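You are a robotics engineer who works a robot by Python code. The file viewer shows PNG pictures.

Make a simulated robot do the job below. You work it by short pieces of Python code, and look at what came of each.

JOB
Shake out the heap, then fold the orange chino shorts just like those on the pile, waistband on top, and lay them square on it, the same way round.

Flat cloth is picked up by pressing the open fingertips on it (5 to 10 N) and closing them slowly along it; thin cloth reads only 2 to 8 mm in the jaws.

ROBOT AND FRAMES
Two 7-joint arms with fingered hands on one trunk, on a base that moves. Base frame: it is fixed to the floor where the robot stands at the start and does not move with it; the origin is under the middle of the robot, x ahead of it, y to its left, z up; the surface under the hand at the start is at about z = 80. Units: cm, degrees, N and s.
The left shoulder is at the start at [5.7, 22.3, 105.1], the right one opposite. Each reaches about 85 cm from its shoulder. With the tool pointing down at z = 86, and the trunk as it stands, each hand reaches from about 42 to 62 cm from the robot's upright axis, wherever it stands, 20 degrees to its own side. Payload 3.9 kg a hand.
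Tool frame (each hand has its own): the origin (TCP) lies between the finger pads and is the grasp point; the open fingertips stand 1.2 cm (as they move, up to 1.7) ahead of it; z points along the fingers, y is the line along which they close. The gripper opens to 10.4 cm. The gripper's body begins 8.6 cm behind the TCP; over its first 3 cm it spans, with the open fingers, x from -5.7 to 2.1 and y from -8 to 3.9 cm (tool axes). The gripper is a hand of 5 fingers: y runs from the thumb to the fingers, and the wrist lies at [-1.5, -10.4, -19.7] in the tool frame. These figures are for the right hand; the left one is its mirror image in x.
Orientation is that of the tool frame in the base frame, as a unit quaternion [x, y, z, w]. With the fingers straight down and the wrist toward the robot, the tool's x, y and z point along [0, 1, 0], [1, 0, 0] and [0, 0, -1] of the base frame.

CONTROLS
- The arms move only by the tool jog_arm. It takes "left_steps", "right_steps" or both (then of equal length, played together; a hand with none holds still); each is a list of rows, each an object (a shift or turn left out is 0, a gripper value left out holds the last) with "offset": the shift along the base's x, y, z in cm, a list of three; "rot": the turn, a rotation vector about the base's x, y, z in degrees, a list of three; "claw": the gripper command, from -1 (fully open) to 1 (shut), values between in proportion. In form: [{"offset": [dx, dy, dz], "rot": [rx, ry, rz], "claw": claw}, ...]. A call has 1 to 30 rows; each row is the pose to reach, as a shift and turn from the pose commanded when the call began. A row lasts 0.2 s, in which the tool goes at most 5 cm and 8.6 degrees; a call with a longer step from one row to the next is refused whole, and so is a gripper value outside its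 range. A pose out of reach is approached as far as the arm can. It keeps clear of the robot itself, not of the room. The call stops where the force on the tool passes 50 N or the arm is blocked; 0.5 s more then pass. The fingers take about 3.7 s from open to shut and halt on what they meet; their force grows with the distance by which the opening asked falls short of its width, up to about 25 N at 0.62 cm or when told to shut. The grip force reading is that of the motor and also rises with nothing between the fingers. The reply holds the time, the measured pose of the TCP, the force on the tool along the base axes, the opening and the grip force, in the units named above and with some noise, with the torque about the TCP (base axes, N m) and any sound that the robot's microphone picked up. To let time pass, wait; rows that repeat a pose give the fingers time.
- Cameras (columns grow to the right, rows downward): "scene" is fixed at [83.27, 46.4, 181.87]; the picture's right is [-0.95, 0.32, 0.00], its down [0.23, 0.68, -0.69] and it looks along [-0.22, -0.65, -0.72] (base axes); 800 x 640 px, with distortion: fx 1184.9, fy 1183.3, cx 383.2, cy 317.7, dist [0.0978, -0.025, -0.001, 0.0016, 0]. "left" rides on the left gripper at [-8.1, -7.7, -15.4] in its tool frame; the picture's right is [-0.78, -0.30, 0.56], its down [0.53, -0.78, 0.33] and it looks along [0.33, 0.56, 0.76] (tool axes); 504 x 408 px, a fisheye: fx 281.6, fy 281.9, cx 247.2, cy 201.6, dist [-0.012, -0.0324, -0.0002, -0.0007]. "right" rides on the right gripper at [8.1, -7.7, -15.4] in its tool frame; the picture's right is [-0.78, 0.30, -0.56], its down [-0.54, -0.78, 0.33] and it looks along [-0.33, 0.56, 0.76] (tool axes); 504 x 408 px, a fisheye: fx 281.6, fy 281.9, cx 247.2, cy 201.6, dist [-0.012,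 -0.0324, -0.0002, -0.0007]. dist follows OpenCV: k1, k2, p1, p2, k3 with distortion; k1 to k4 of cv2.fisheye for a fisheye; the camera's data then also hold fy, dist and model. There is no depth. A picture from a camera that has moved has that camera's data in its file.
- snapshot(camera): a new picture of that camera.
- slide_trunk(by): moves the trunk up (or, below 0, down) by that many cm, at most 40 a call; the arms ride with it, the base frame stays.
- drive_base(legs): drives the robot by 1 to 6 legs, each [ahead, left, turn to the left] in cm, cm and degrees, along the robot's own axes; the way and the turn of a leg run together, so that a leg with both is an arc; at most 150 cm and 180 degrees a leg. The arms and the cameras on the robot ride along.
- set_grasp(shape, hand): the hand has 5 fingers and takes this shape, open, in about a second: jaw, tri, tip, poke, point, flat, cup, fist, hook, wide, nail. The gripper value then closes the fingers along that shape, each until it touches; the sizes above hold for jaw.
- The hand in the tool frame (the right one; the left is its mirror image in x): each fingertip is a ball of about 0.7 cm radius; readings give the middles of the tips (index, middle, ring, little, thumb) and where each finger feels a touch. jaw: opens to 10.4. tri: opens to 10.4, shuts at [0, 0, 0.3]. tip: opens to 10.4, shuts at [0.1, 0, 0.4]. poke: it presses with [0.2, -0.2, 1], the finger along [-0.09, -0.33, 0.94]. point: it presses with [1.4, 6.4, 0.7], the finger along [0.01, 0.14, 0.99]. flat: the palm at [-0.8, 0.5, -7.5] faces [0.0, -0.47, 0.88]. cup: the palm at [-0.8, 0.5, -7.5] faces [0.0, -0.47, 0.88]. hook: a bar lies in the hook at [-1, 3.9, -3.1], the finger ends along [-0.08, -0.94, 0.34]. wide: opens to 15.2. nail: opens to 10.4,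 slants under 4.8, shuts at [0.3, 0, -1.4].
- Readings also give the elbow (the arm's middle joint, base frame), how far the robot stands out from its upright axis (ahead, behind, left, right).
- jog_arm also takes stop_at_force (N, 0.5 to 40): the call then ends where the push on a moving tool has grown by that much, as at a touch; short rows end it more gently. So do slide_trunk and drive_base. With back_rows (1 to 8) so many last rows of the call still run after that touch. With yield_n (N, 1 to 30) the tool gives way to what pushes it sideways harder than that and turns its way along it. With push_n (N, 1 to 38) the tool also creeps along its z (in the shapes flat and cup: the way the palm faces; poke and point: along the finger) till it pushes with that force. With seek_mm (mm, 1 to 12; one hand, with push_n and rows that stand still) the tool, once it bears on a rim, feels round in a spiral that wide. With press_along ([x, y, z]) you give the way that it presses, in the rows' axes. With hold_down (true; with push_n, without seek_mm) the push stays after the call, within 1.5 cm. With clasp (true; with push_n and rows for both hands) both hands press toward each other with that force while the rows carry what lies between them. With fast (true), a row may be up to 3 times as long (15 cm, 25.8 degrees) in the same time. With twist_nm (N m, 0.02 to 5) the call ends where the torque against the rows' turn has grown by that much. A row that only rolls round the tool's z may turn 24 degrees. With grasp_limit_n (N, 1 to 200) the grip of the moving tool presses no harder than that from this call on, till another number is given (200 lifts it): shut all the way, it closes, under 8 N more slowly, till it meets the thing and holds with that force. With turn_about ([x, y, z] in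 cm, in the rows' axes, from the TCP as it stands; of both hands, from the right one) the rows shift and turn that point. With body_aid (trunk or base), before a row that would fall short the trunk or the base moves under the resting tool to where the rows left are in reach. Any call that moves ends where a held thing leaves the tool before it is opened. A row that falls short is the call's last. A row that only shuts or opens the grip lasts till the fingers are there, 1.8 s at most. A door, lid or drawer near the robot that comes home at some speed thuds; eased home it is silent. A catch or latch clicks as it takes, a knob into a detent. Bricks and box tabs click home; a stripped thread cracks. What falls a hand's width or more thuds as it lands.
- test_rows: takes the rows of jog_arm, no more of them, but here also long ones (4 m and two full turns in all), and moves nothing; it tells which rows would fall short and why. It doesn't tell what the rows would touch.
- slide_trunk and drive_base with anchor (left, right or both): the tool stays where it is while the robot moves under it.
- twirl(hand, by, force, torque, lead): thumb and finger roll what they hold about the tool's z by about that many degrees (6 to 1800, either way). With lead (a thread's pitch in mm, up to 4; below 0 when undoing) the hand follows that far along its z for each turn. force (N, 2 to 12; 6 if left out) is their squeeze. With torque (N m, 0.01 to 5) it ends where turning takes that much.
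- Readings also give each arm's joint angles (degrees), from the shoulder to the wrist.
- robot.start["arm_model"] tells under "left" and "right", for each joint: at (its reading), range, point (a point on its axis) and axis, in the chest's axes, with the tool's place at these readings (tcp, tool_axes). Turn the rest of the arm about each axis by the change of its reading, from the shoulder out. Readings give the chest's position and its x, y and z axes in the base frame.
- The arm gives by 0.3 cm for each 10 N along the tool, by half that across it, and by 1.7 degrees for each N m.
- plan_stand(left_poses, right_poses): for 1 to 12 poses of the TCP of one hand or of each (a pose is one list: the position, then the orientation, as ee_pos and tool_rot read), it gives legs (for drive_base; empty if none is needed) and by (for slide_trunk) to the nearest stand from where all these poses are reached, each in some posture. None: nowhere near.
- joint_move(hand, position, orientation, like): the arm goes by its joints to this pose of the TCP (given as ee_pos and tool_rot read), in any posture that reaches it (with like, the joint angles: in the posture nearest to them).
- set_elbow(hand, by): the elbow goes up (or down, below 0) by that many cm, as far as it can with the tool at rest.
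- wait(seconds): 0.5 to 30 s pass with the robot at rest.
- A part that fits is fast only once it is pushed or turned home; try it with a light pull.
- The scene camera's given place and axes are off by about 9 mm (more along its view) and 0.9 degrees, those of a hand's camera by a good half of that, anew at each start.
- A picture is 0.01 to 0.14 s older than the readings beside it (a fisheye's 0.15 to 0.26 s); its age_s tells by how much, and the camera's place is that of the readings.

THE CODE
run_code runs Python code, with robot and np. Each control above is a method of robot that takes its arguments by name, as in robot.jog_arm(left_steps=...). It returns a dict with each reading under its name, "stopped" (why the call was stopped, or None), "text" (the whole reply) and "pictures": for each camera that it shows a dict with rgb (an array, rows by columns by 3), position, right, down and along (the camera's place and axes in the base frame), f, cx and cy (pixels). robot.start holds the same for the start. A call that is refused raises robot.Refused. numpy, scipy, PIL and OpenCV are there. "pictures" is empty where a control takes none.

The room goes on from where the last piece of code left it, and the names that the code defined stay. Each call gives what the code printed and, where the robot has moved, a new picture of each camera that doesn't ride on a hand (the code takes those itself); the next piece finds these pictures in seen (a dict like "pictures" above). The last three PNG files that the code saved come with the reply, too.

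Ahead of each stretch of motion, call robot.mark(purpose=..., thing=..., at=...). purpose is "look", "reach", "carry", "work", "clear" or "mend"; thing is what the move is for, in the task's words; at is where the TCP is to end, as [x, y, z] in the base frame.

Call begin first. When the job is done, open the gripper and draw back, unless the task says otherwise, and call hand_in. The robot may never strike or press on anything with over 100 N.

Request:
begin()

```text
The code runs in /workdir/runs/start0.
time: 0.0
left_ee_pos: [53.53, 2.47, 109.62]
left_tool_rot: [0.707, 0.707, -0.001, -0.001]
left_ft_force: [0.0, 0.0, 0.0]
left_torque: [0.0, 0.0, 0.0]
left_width: 10.37
left_grip_force: 0.0
left_shape: jaw
left_fingertips: [[-0.59, 5.8, 0.36], [1.07, 5.93, 0.43], [2.85, 5.97, 0.04], [4.35, 5.69, -1.88], [0.01, -5.92, 0.18]]
left_joint angles: [123.0, 18.8, -76.5, 88.4, 76.8, -98.4, 67.1]
left_elbow: [34.6, 31.0, 118.2]
right_ee_pos: [37.64, -37.42, 109.07]
right_tool_rot: [0.707, 0.707, -0.001, -0.001]
right_ft_force: [0.0, 0.0, 0.0]
right_torque: [0.0, 0.0, 0.0]
right_width: 10.37
right_grip_force: 0.1
right_shape: jaw
right_fingertips: [[0.61, 5.83, 0.27], [-1.12, 5.95, 0.32], [-2.79, 5.89, -0.09], [-4.26, 5.72, -1.92], [-0.03, -5.9, 0.2]]
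right_joint angles: [145.4, 82.7, -87.5, 118.0, -83.7, 99.5, -144.3]
right_elbow: [9.9, -54.6, 109.6]
trunk travel left (down, up): [-17.6, 21.6]
robot x, y, heading: [-0.46, -0.01, -0.1]
stands out: [61.0, 42.0, 38.0, 61.0]
chest position: [1.93, -0.18, 105.74]
chest axes: [[0.986, 0.0003, -0.1669], [0.0, 1.0, 0.0017], [0.1669, -0.0016, 0.986]]
at 0 s; pictures: scene
```

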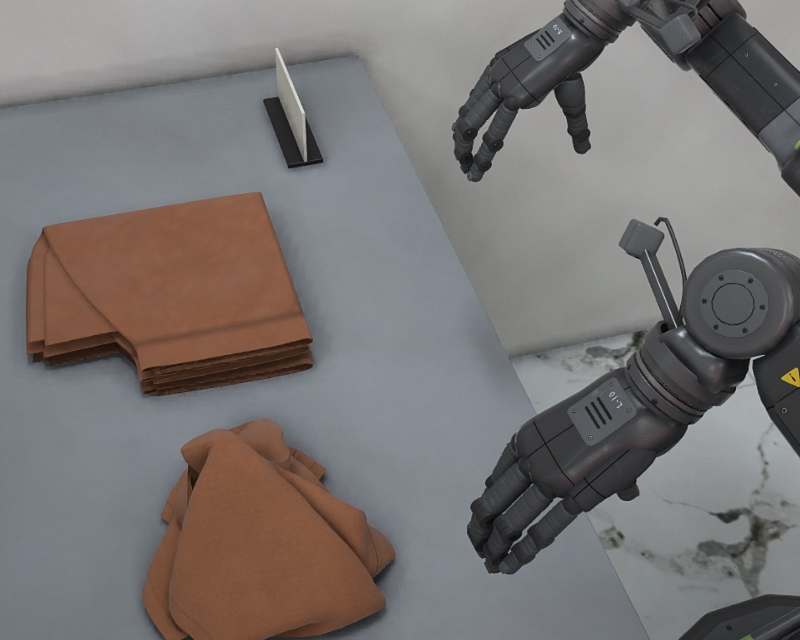

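```python
import cv2, json
from PIL import Image
print(robot.start.keys())
print(robot.start['pictures'].keys())
S0=robot.start['pictures']['scene']
print({k:v for k,v in S0.items() if k!='rgb'})
L=robot.snapshot(camera='left'); R=robot.snapshot(camera='right')
print(L.keys())
L0=L['pictures']['left']; R0=R['pictures']['right']
print({k:v for k,v in L0.items() if k!='rgb'})
Image.fromarray(L0['rgb']).resize((1008,816),Image.LANCZOS).save('l.png')
Image.fromarray(R0['rgb']).resize((1008,816),Image.LANCZOS).save('r.png')
Image.fromarray(S0['rgb']).resize((1600,1280),Image.LANCZOS).save('s.png')
print(robot.start['arm_model'])
```

```text
dict_keys(['stopped', 'text', 'time', 'left_ee_pos', 'left_tool_rot', 'left_ft_force', 'left_torque', 'left_width', 'left_grip_force', 'left_shape', 'left_fingertips', 'left_joint angles', 'left_elbow', 'right_ee_pos', 'right_tool_rot', 'right_ft_force', 'right_torque', 'right_width', 'right_grip_force', 'right_shape', 'right_fingertips', 'right_joint angles', 'right_elbow', 'trunk travel left (down, up)', 'robot x, y, heading', 'stands out', 'chest position', 'chest axes', 'pictures', 'arm_model'])
dict_keys(['scene', 'right', 'left'])
{'position': array([ 83.27,  46.4 , 181.87]), 'right': array([-0.9458,  0.3248,  0.    ]), 'down': array([ 0.2344,  0.6826, -0.6922]), 'along': array([-0.2248, -0.6547, -0.7217]), 'f': 1184.9, 'cx': 383.2, 'cy': 317.7, 'fy': 1183.3, 'dist': array([ 0.0978, -0.025 , -0.001 ,  0.0016,  0.    ]), 'model': 'radial', 'age_s': 0.035}
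dict_keys(['stopped', 'text', 'taken', 'pictures'])
{'position': array([ 45.86,  -5.7 , 125.04]), 'right': array([-0.2963, -0.776 , -0.5567]), 'down': array([-0.7775,  0.5345, -0.3313]), 'along': array([ 0.5548,  0.3347, -0.7617]), 'f': 281.6, 'cx': 247.2, 'cy': 201.6, 'fy': 281.9, 'dist': array([-0.012 , -0.0324, -0.0002, -0.0007]), 'model': 'fisheye', 'age_s': 0.184}
{'left': {'at': [123.0, 18.81, -76.53, 88.36, 76.85, -98.4, 67.12], 'range': [[-66.0, 170.0], [-23.0, 147.0], [-147.0, 147.0], [2.0, 144.0], [-164.0, 164.0], [-115.0, 115.0], [-172.0, 172.0]], 'point': [[3.85, 15.53, 0.02], [3.86, 22.48, 0.01], [11.65, 25.66, 5.08], [30.11, 31.23, 17.65], [33.22, 23.11, 22.36], [36.47, 4.39, 30.23], [40.46, 4.38, 26.45]], 'axis': [[-0.0003, -1.0, 0.0016], [-0.5458, 0.0015, 0.8379], [-0.7932, -0.3231, -0.5161], [0.5937, -0.2219, -0.7735], [-0.158, 0.9104, -0.3825], [-0.6333, -0.3906, -0.6681], [-0.7265, 0.0023, 0.6872]], 'slides': [False, False, False, False, False, False, False], 'tcp': [50.05, 2.84, 12.52], 'tool_axes': [[0.0003, 1.0, -0.003], [0.986, 0.0002, 0.1666], [0.1666, -0.003, -0.986]]}, 'right': {'at': [145.44, 82.74, -87.53, 118.01, -83.65, 99.47, -144.26], 'range': [[-66.0, 170.0], [-23.0, 147.0], [-147.0, 147.0], [2.0, 144.0], [-164.0, 164.0], [-115.0, 115.0], [-172.0, 172.0]], 'point': [[3.85, -15.18, 0.07], [3.84, -22.13, 0.08], [4.54, -31.88, 1.12], [7.23, -54.37, 5.23], [12.02, -50.4, 12.91], [20.87, -38.51, 27.16], [24.87, -38.52, 23.38]], 'axis': [[-0.0003, -1.0, 0.0016], [0.8243, -0.0012, -0.5662], [0.0713, -0.9918, 0.1058], [-0.8477, -0.0043, 0.5305], [0.4306, 0.5784, 0.6928], [-0.4016, 0.8103, -0.4268], [0.7263, -0.002, -0.6873]], 'slides': [False, False, False, False, False, False, False], 'tcp': [34.45, -37.06, 9.44], 'tool_axes': [[-0.0002, 1.0, -0.0031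], [0.9861, 0.0007, 0.1664], [0.1664, -0.003, -0.986]]}}
at 0 s; pictures: l.png, r.png, s.png
```

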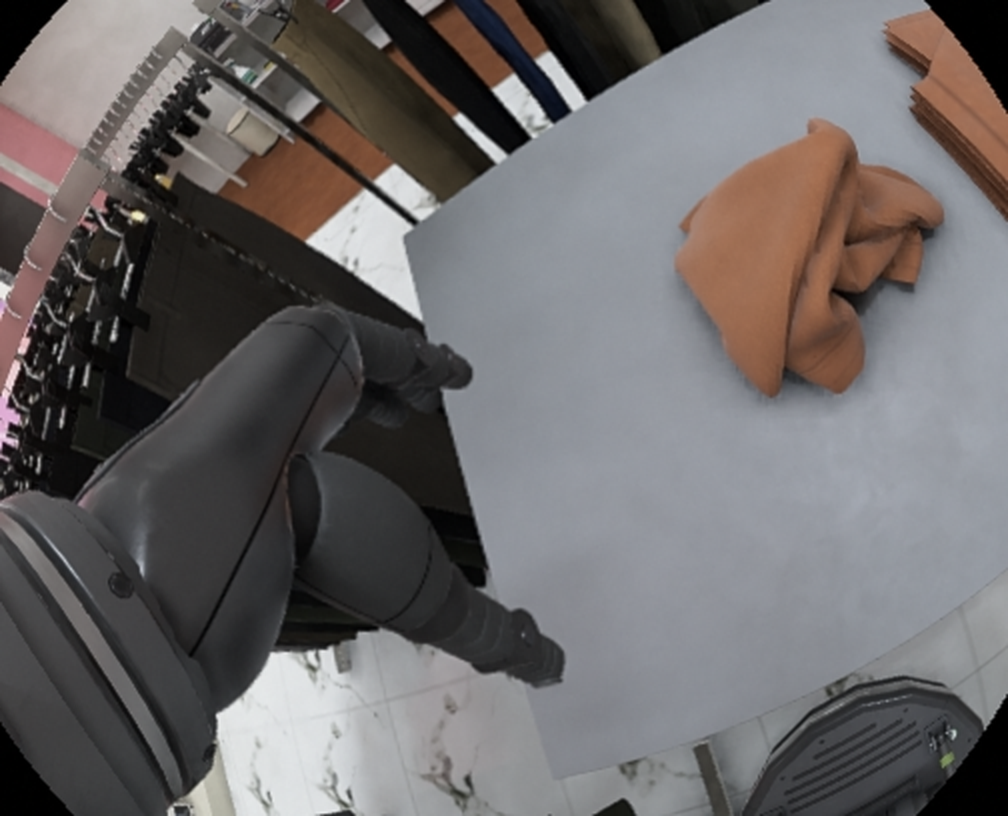

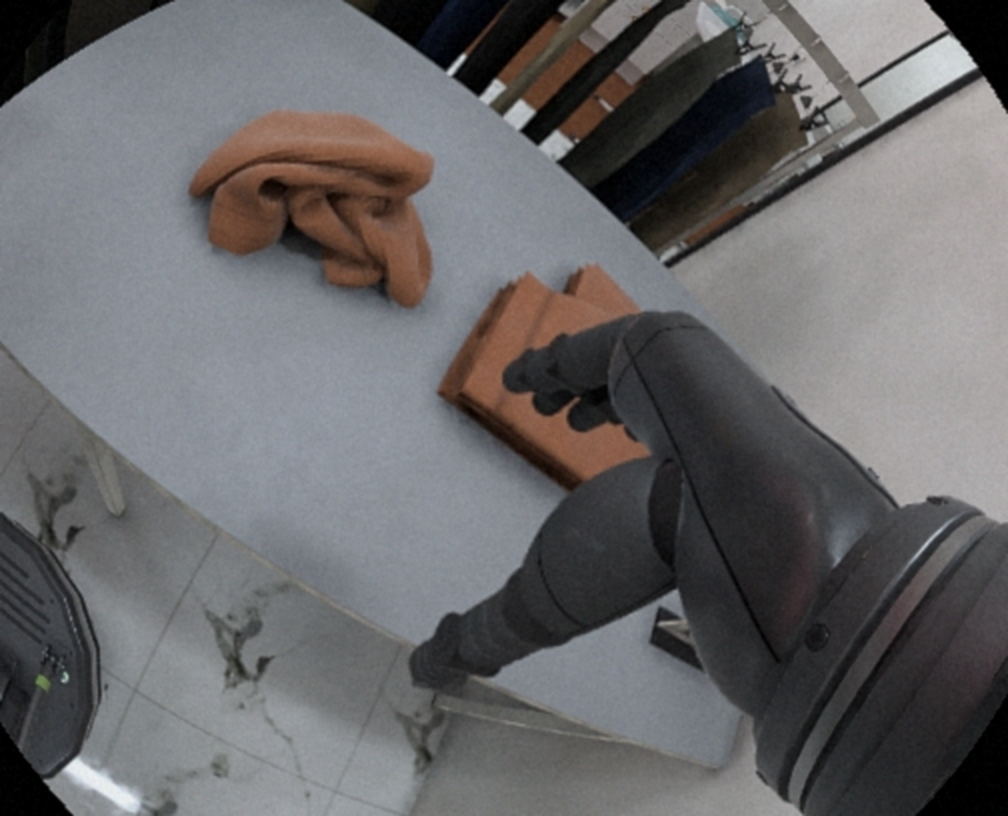

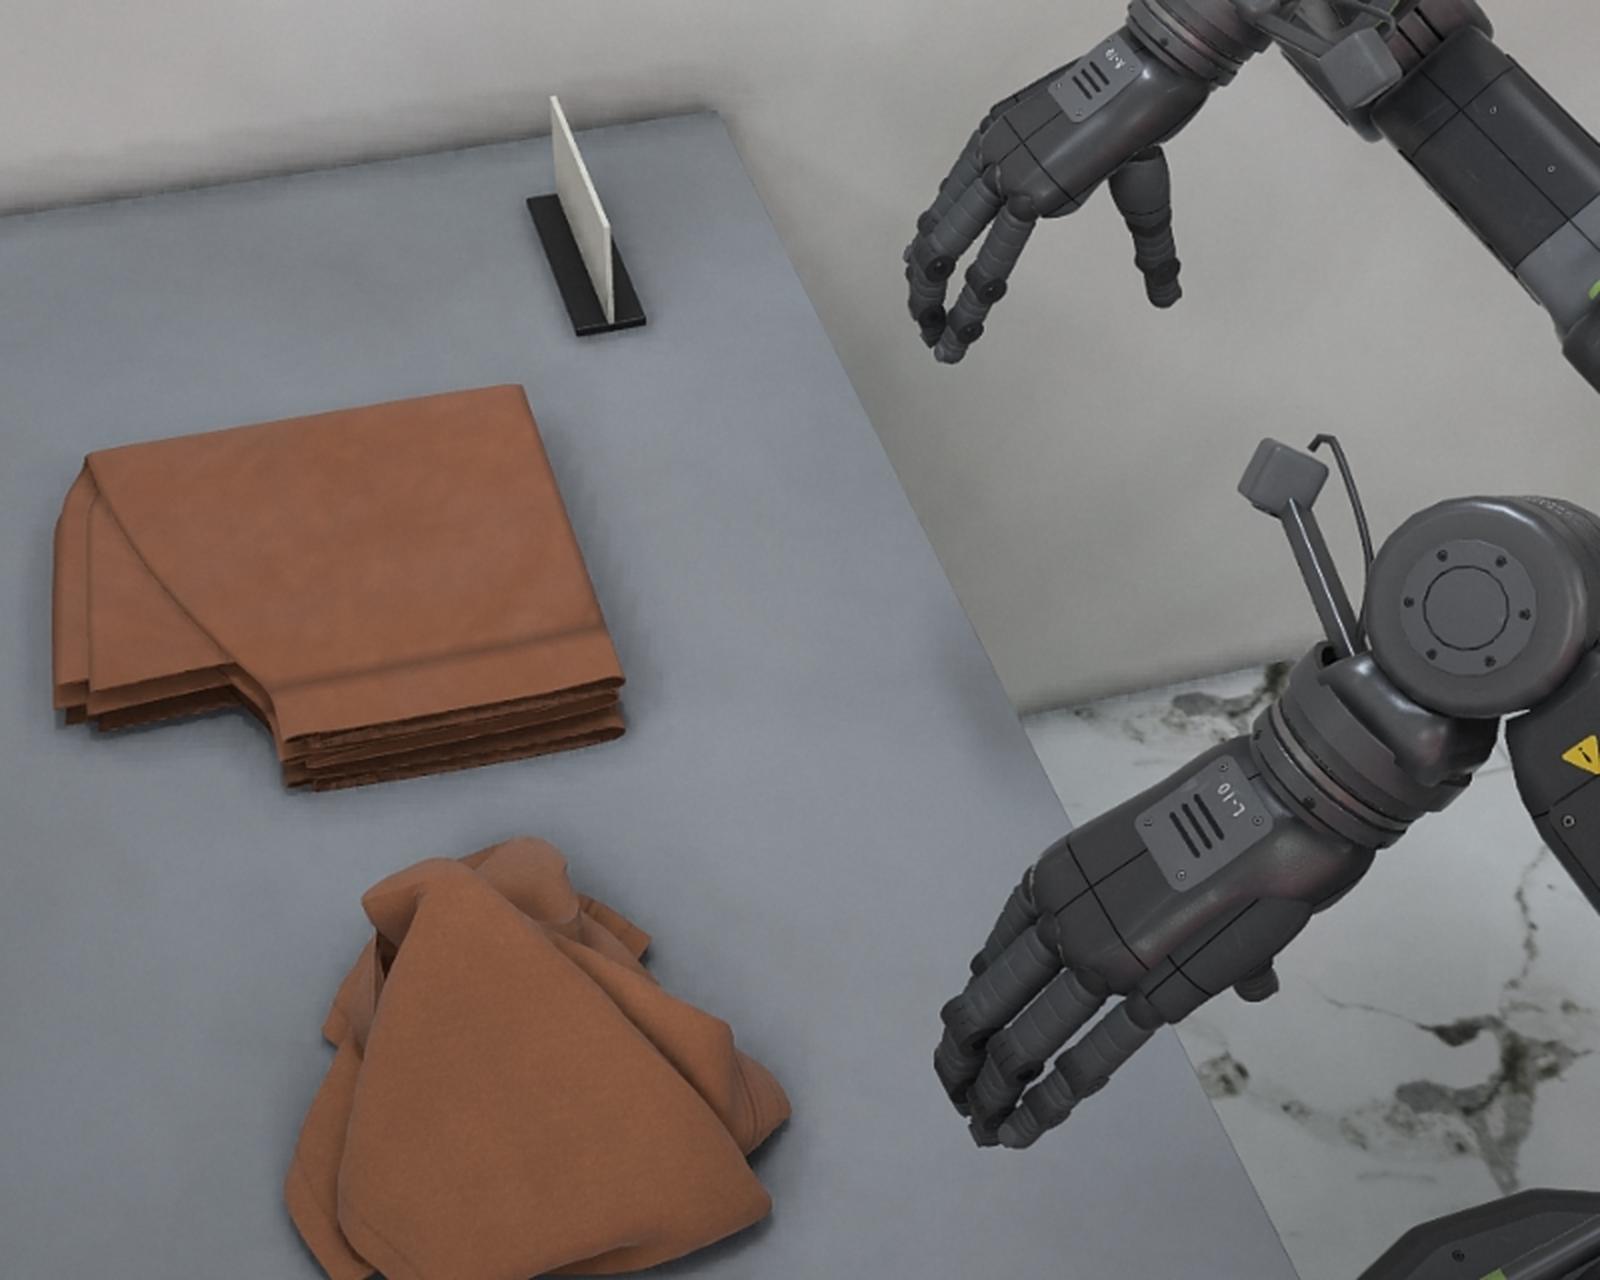

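```python
from scipy.spatial.transform import Rotation as Rot
from PIL import ImageDraw
def proj(c,P):
    P=np.asarray(P,float).reshape(-1,3)-c['position']
    x=P@c['right']; y=P@c['down']; z=P@c['along']
    d=c['dist']
    if c['model']=='fisheye':
        r=np.hypot(x,y); th=np.arctan2(r,z)
        td=th*(1+d[0]*th**2+d[1]*th**4+d[2]*th**6+d[3]*th**8)
        s=td/np.maximum(r,1e-9)
        u=c['f']*x*s+c['cx']; v=c['fy']*y*s+c['cy']
        bad=th>1.35
    else:
        a=x/z;b=y/z;r2=a*a+b*b
        k=1+d[0]*r2+d[1]*r2**2+d[4]*r2**3
        u=c['f']*(a*k+2*d[2]*a*b+d[3]*(r2+2*a*a))+c['cx']
        v=c['fy']*(b*k+d[2]*(r2+2*b*b)+2*d[3]*a*b)+c['cy']
        bad=(z<=0)|(r2>0.6)
    u=np.where(bad,-1e4,u);v=np.where(bad,-1e4,v)
    return np.stack([u,v],1)
def ray(c,u,v):
    K=np.array([[c['f'],0,c['cx']],[0,c['fy'],c['cy']],[0,0,1.]])
    if c['model']=='fisheye':
        a=(u-c['cx'])/c['f'];b=(v-c['cy'])/c['fy'];td=np.hypot(a,b);th=td;d=c['dist']
        for _ in range(30):
            f=th*(1+d[0]*th**2+d[1]*th**4+d[2]*th**6+d[3]*th**8)-td
            th-=f/(1+3*d[0]*th**2+5*d[1]*th**4+7*d[2]*th**6+9*d[3]*th**8)
        w=np.array([np.sin(th)*a/td,np.sin(th)*b/td,np.cos(th)])
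    else:
        p=cv2.undistortPoints(np.array([[[u,v]]],float),K,np.array(c['dist']))[0,0]
        w=np.array([p[0],p[1],1.])
    w=w[0]*c['right']+w[1]*c['down']+w[2]*c['along']
    return w/np.linalg.norm(w)
def onz(c,u,v,z=80):
    w=ray(c,u,v); return c['position']+w*(z-c['position'][2])/w[2]
def tri(*obs):
    A=np.zeros((3,3));b=np.zeros(3)
    for c,u,v in obs:
        w=ray(c,u,v);M=np.eye(3)-np.outer(w,w);A+=M;b+=M@c['position']
    p=np.linalg.solve(A,b)
    return p,[round(float(np.linalg.norm(np.cross(p-c['position'],ray(c,u,v)))),2) for c,u,v in obs]
def ortho(c,z=80,xr=(25,115),yr=(-75,65),s=8,grid=10,name=None):
    # up = +x, left = +y
    H=int((xr[1]-xr[0])*s);W=int((yr[1]-yr[0])*s)
    yy,xx=np.meshgrid(yr[1]-(np.arange(W)+.5)/s,xr[1]-(np.arange(H)+.5)/s)
    uv=proj(c,np.stack([xx.ravel(),yy.ravel(),np.full(xx.size,z)],1)).astype(np.float32)
    im=cv2.remap(c['rgb'],uv[:,0].reshape(H,W),uv[:,1].reshape(H,W),cv2.INTER_CUBIC)
    I=Image.fromarray(im);D=ImageDraw.Draw(I,'RGBA')
    if grid:
        for x in range(int(np.ceil(xr[0]/grid))*grid,int(xr[1])+1,grid):
            D.line([(0,(xr[1]-x)*s),(W,(xr[1]-x)*s)],fill=(255,255,0,70));D.text((2,(xr[1]-x)*s),str(x),fill=(255,255,0,255))
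        for y in range(int(np.ceil(yr[0]/grid))*grid,int(yr[1])+1,grid):
            D.line([((yr[1]-y)*s,0),((yr[1]-y)*s,H)],fill=(255,255,0,70));D.text(((yr[1]-y)*s+2,2),str(y),fill=(255,255,0,255))
    if name: I.save(name)
    return I
ortho(S0,name='os.png');ortho(L0,name='ol.png');ortho(R0,name='or.png')
for nm,(s,l,r) in {'waist near top':((312,340),None,(220,196)),'waist far top':((143,369),(456,45),(265,136)),'heap tip':((385,603),(386,197),(95,95))}.items():
    obs=[(S0,*s)]+([(L0,*l)] if l else [])+([(R0,*r)] if r else [])
    print(nm,tri(*obs))
print(tri((S0,358,55),(R0,361,384)))
```

```text
waist near top (array([ 60.29941622, -43.6818811 ,  80.37792218]), [1.08, 1.08])
waist far top (array([ 80.30182366, -46.01616233,  81.37355939]), [0.18, 0.31, 0.28])
heap tip (array([ 63.53744853, -10.06358298,  79.07617708]), [0.3, 0.29, 0.23])
(array([  34.14551382, -109.21058599,   73.43168676]), [0.44, 0.44])
at 0 s; pictures: os.png, ol.png, or.png
```

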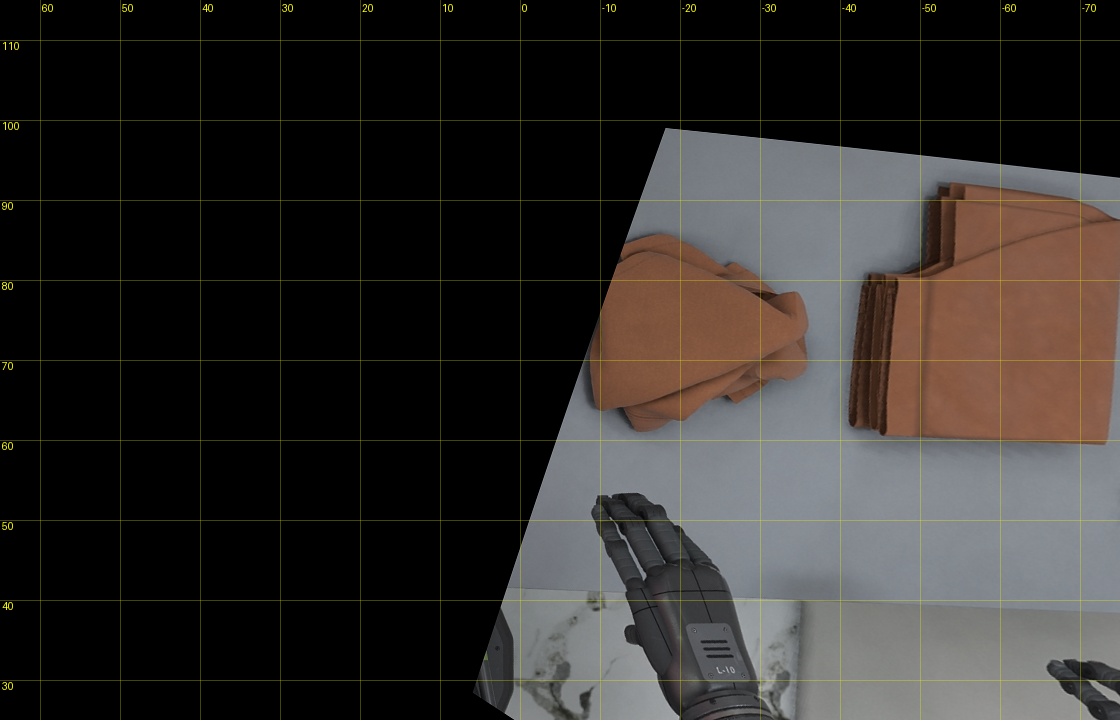

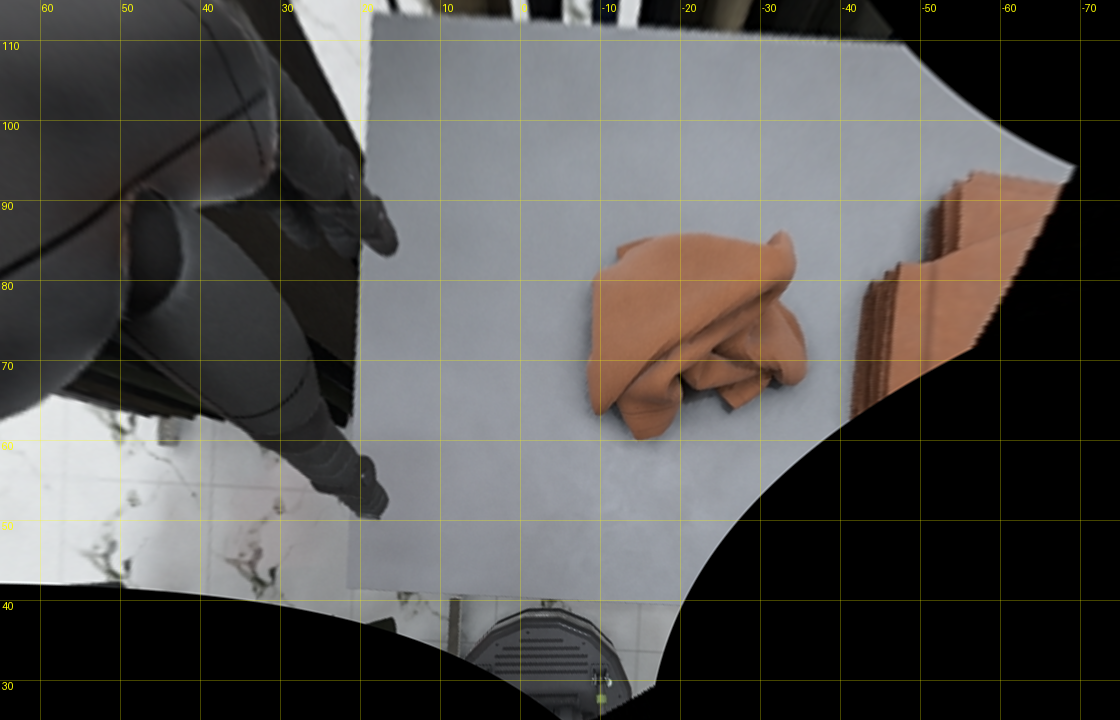

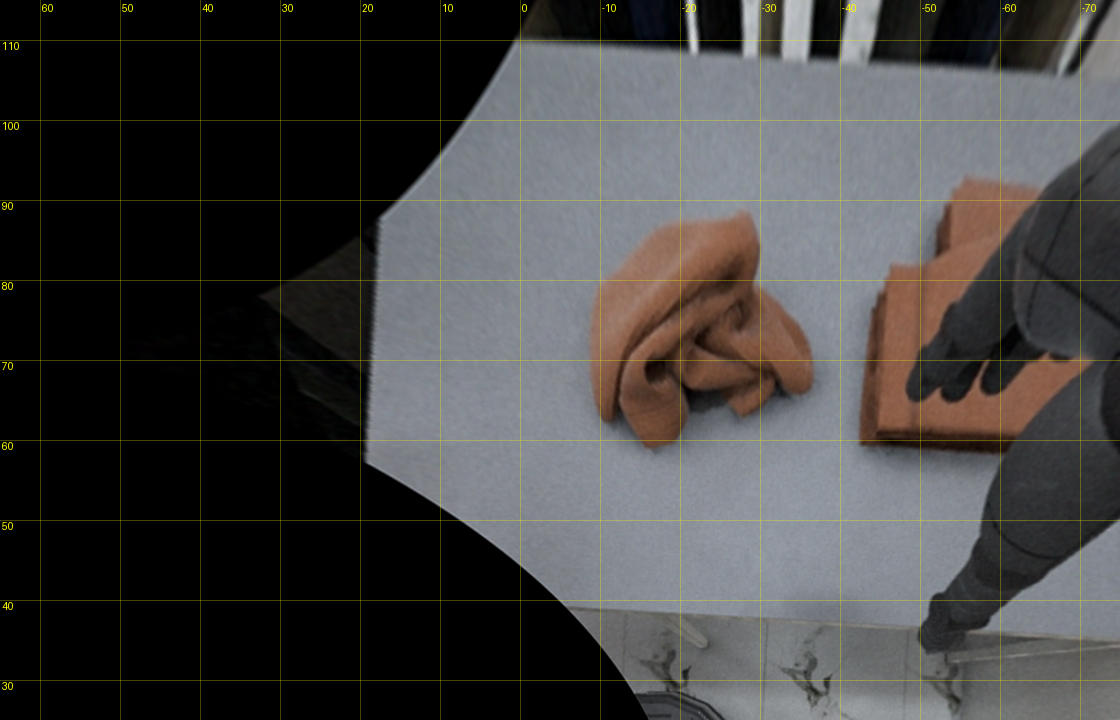

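```python
def crop(c,box,s,name,gamma=1.0):
    a=c['rgb'][box[1]:box[3],box[0]:box[2]].astype(float)/255
    a=(a**gamma*255).astype(np.uint8)
    I=Image.fromarray(a).resize(((box[2]-box[0])*s,(box[3]-box[1])*s),Image.BICUBIC); I.save(name); return I
crop(S0,(10,170,330,410),5,'a.png',0.7)
crop(S0,(125,400,415,640),5,'b.png',0.7)
crop(L0,(325,0,504,210),6,'c.png',0.8)
```

```text
at 0 s; pictures: a.png, b.png, c.png
```

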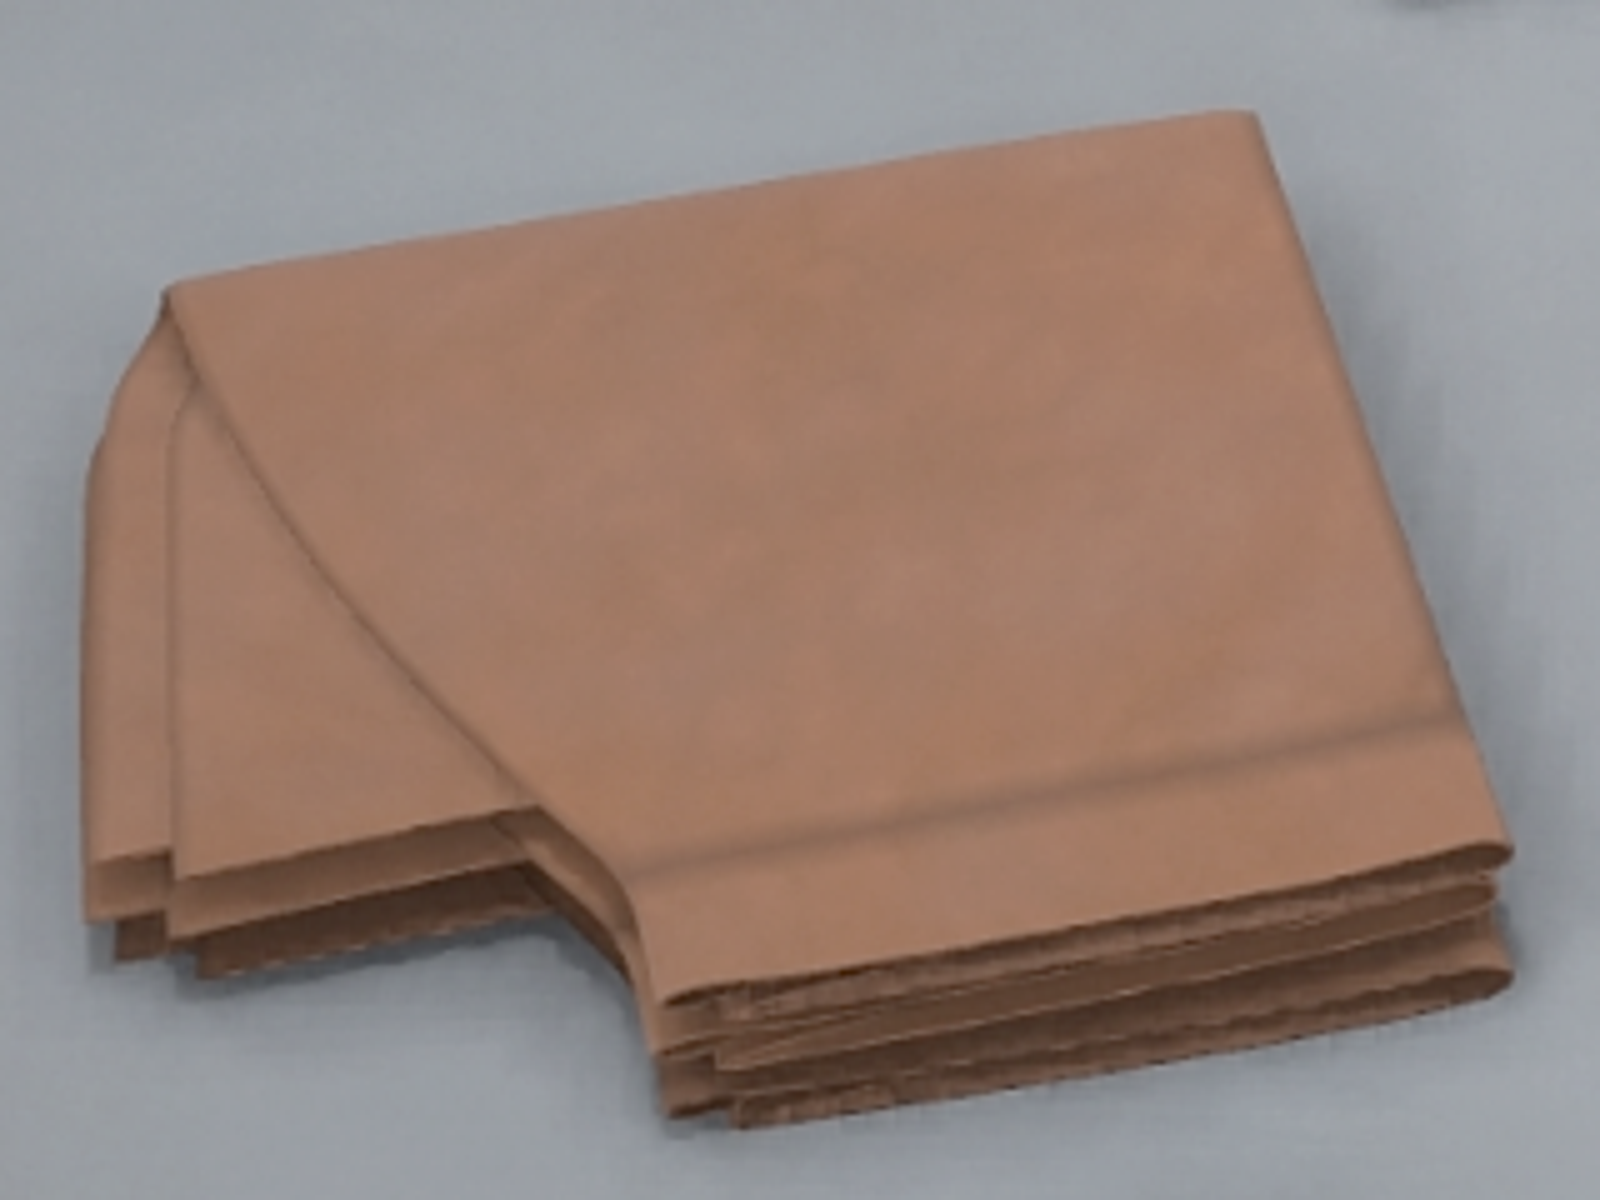

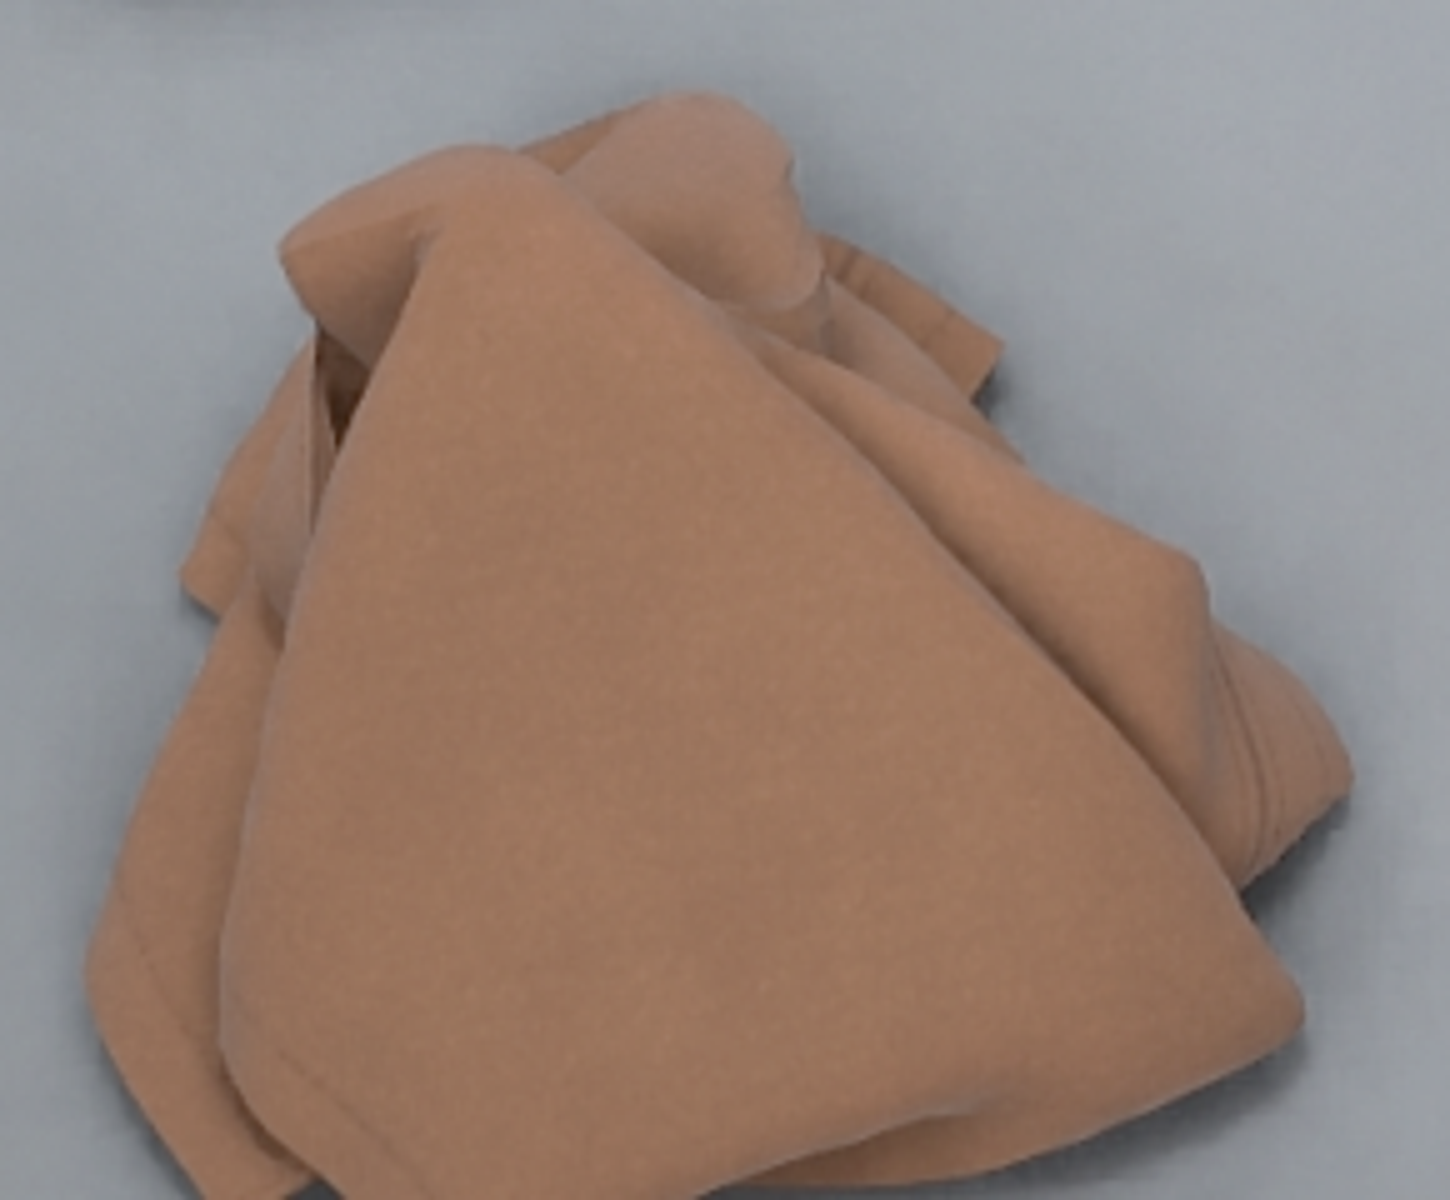

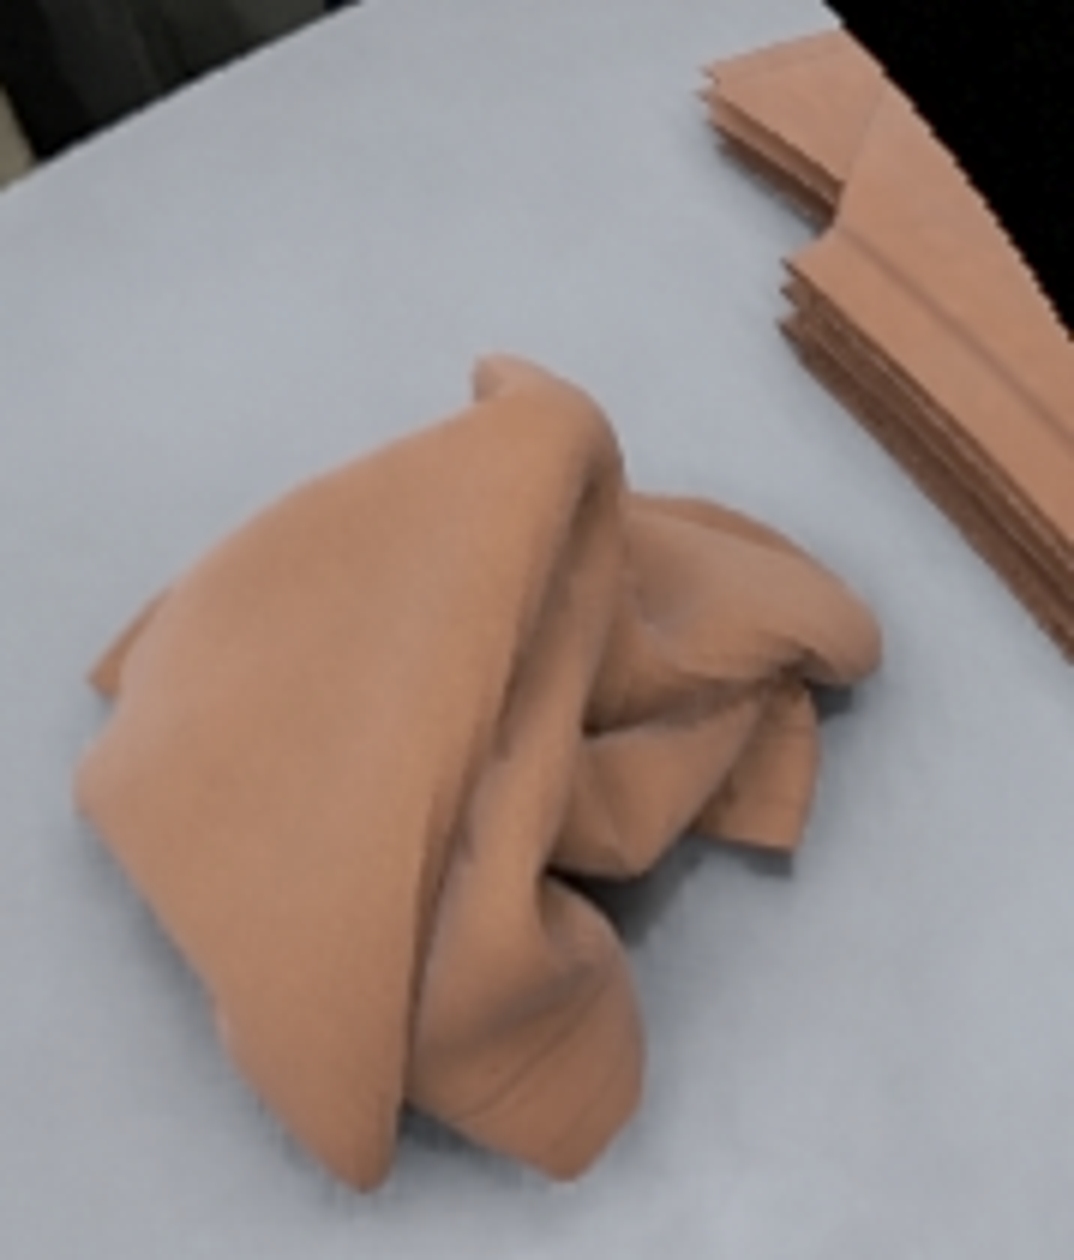

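```python
st=robot.start
def Rm(s,h): return Rot.from_quat(s[h+'_tool_rot']).as_matrix()
def tips(s,h): return np.array(s[h+'_ee_pos'])+np.array(s[h+'_fingertips'])@Rm(s,h).T
def draw(c,pts,box,s,name,gamma=0.7,labels=None):
    I=crop(c,box,s,name,gamma);D=ImageDraw.Draw(I)
    for i,(u,v) in enumerate(proj(c,pts)):
        x=(u+.5-box[0])*s;y=(v+.5-box[1])*s
        D.ellipse([x-4,y-4,x+4,y+4],outline=(0,255,0));D.text((x+5,y),str(labels[i] if labels else i),fill=(0,255,0))
    I.save(name);return I
P=np.vstack([tips(st,'left'),tips(st,'right')])
draw(S0,P,(420,60,680,600),3,'a.png',0.55)
draw(L0,P,(150,130,330,380),4,'b.png',0.55)
draw(R0,P,(170,130,350,380),4,'c.png',0.55)
q=[0.707,0.707,0,0]
for p in ([64,-26,80],[75,-26,80],[85,-26,80],[95,-26,80],[64,-26,140],[50,-26,150]):
    print(p,robot.plan_stand(right_poses=[p+q]))
```

```text
[64, -26, 80] {'stopped': None, 'text': 'legs: []\nby: 0.0', 'legs': [], 'by': 0.0, 'pictures': {}}
[75, -26, 80] {'stopped': None, 'text': 'legs: [[7.5, 0.0, 0.0]]\nby: -10.0', 'legs': [[7.5, 0.0, 0.0]], 'by': -10.0, 'pictures': {}}
[85, -26, 80] {'stopped': None, 'text': 'legs: [[7.5, 0.0, 0.0], [0.0, 0.0, 30.0]]\nby: -10.0', 'legs': [[7.5, 0.0, 0.0], [0.0, 0.0, 30.0]], 'by': -10.0, 'pictures': {}}
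[95, -26, 80] {'stopped': None, 'text': 'legs: [[15.0, -30.0, 0.0], [0.0, 0.0, 60.0]]\nby: 0.0', 'legs': [[15.0, -30.0, 0.0], [0.0, 0.0, 60.0]], 'by': 0.0, 'pictures': {}}
[64, -26, 140] {'stopped': None, 'text': 'legs: [[7.5, 0.0, 0.0], [0.0, 0.0, 30.0]]\nby: 20.0', 'legs': [[7.5, 0.0, 0.0], [0.0, 0.0, 30.0]], 'by': 20.0, 'pictures': {}}
[50, -26, 150] {'stopped': None, 'text': 'legs: [[7.5, 0.0, 0.0], [0.0, 0.0, 15.0]]\nby: 20.0', 'legs': [[7.5, 0.0, 0.0], [0.0, 0.0, 15.0]], 'by': 20.0, 'pictures': {}}
at 0 s; pictures: scene, a.png, b.png, c.png
```

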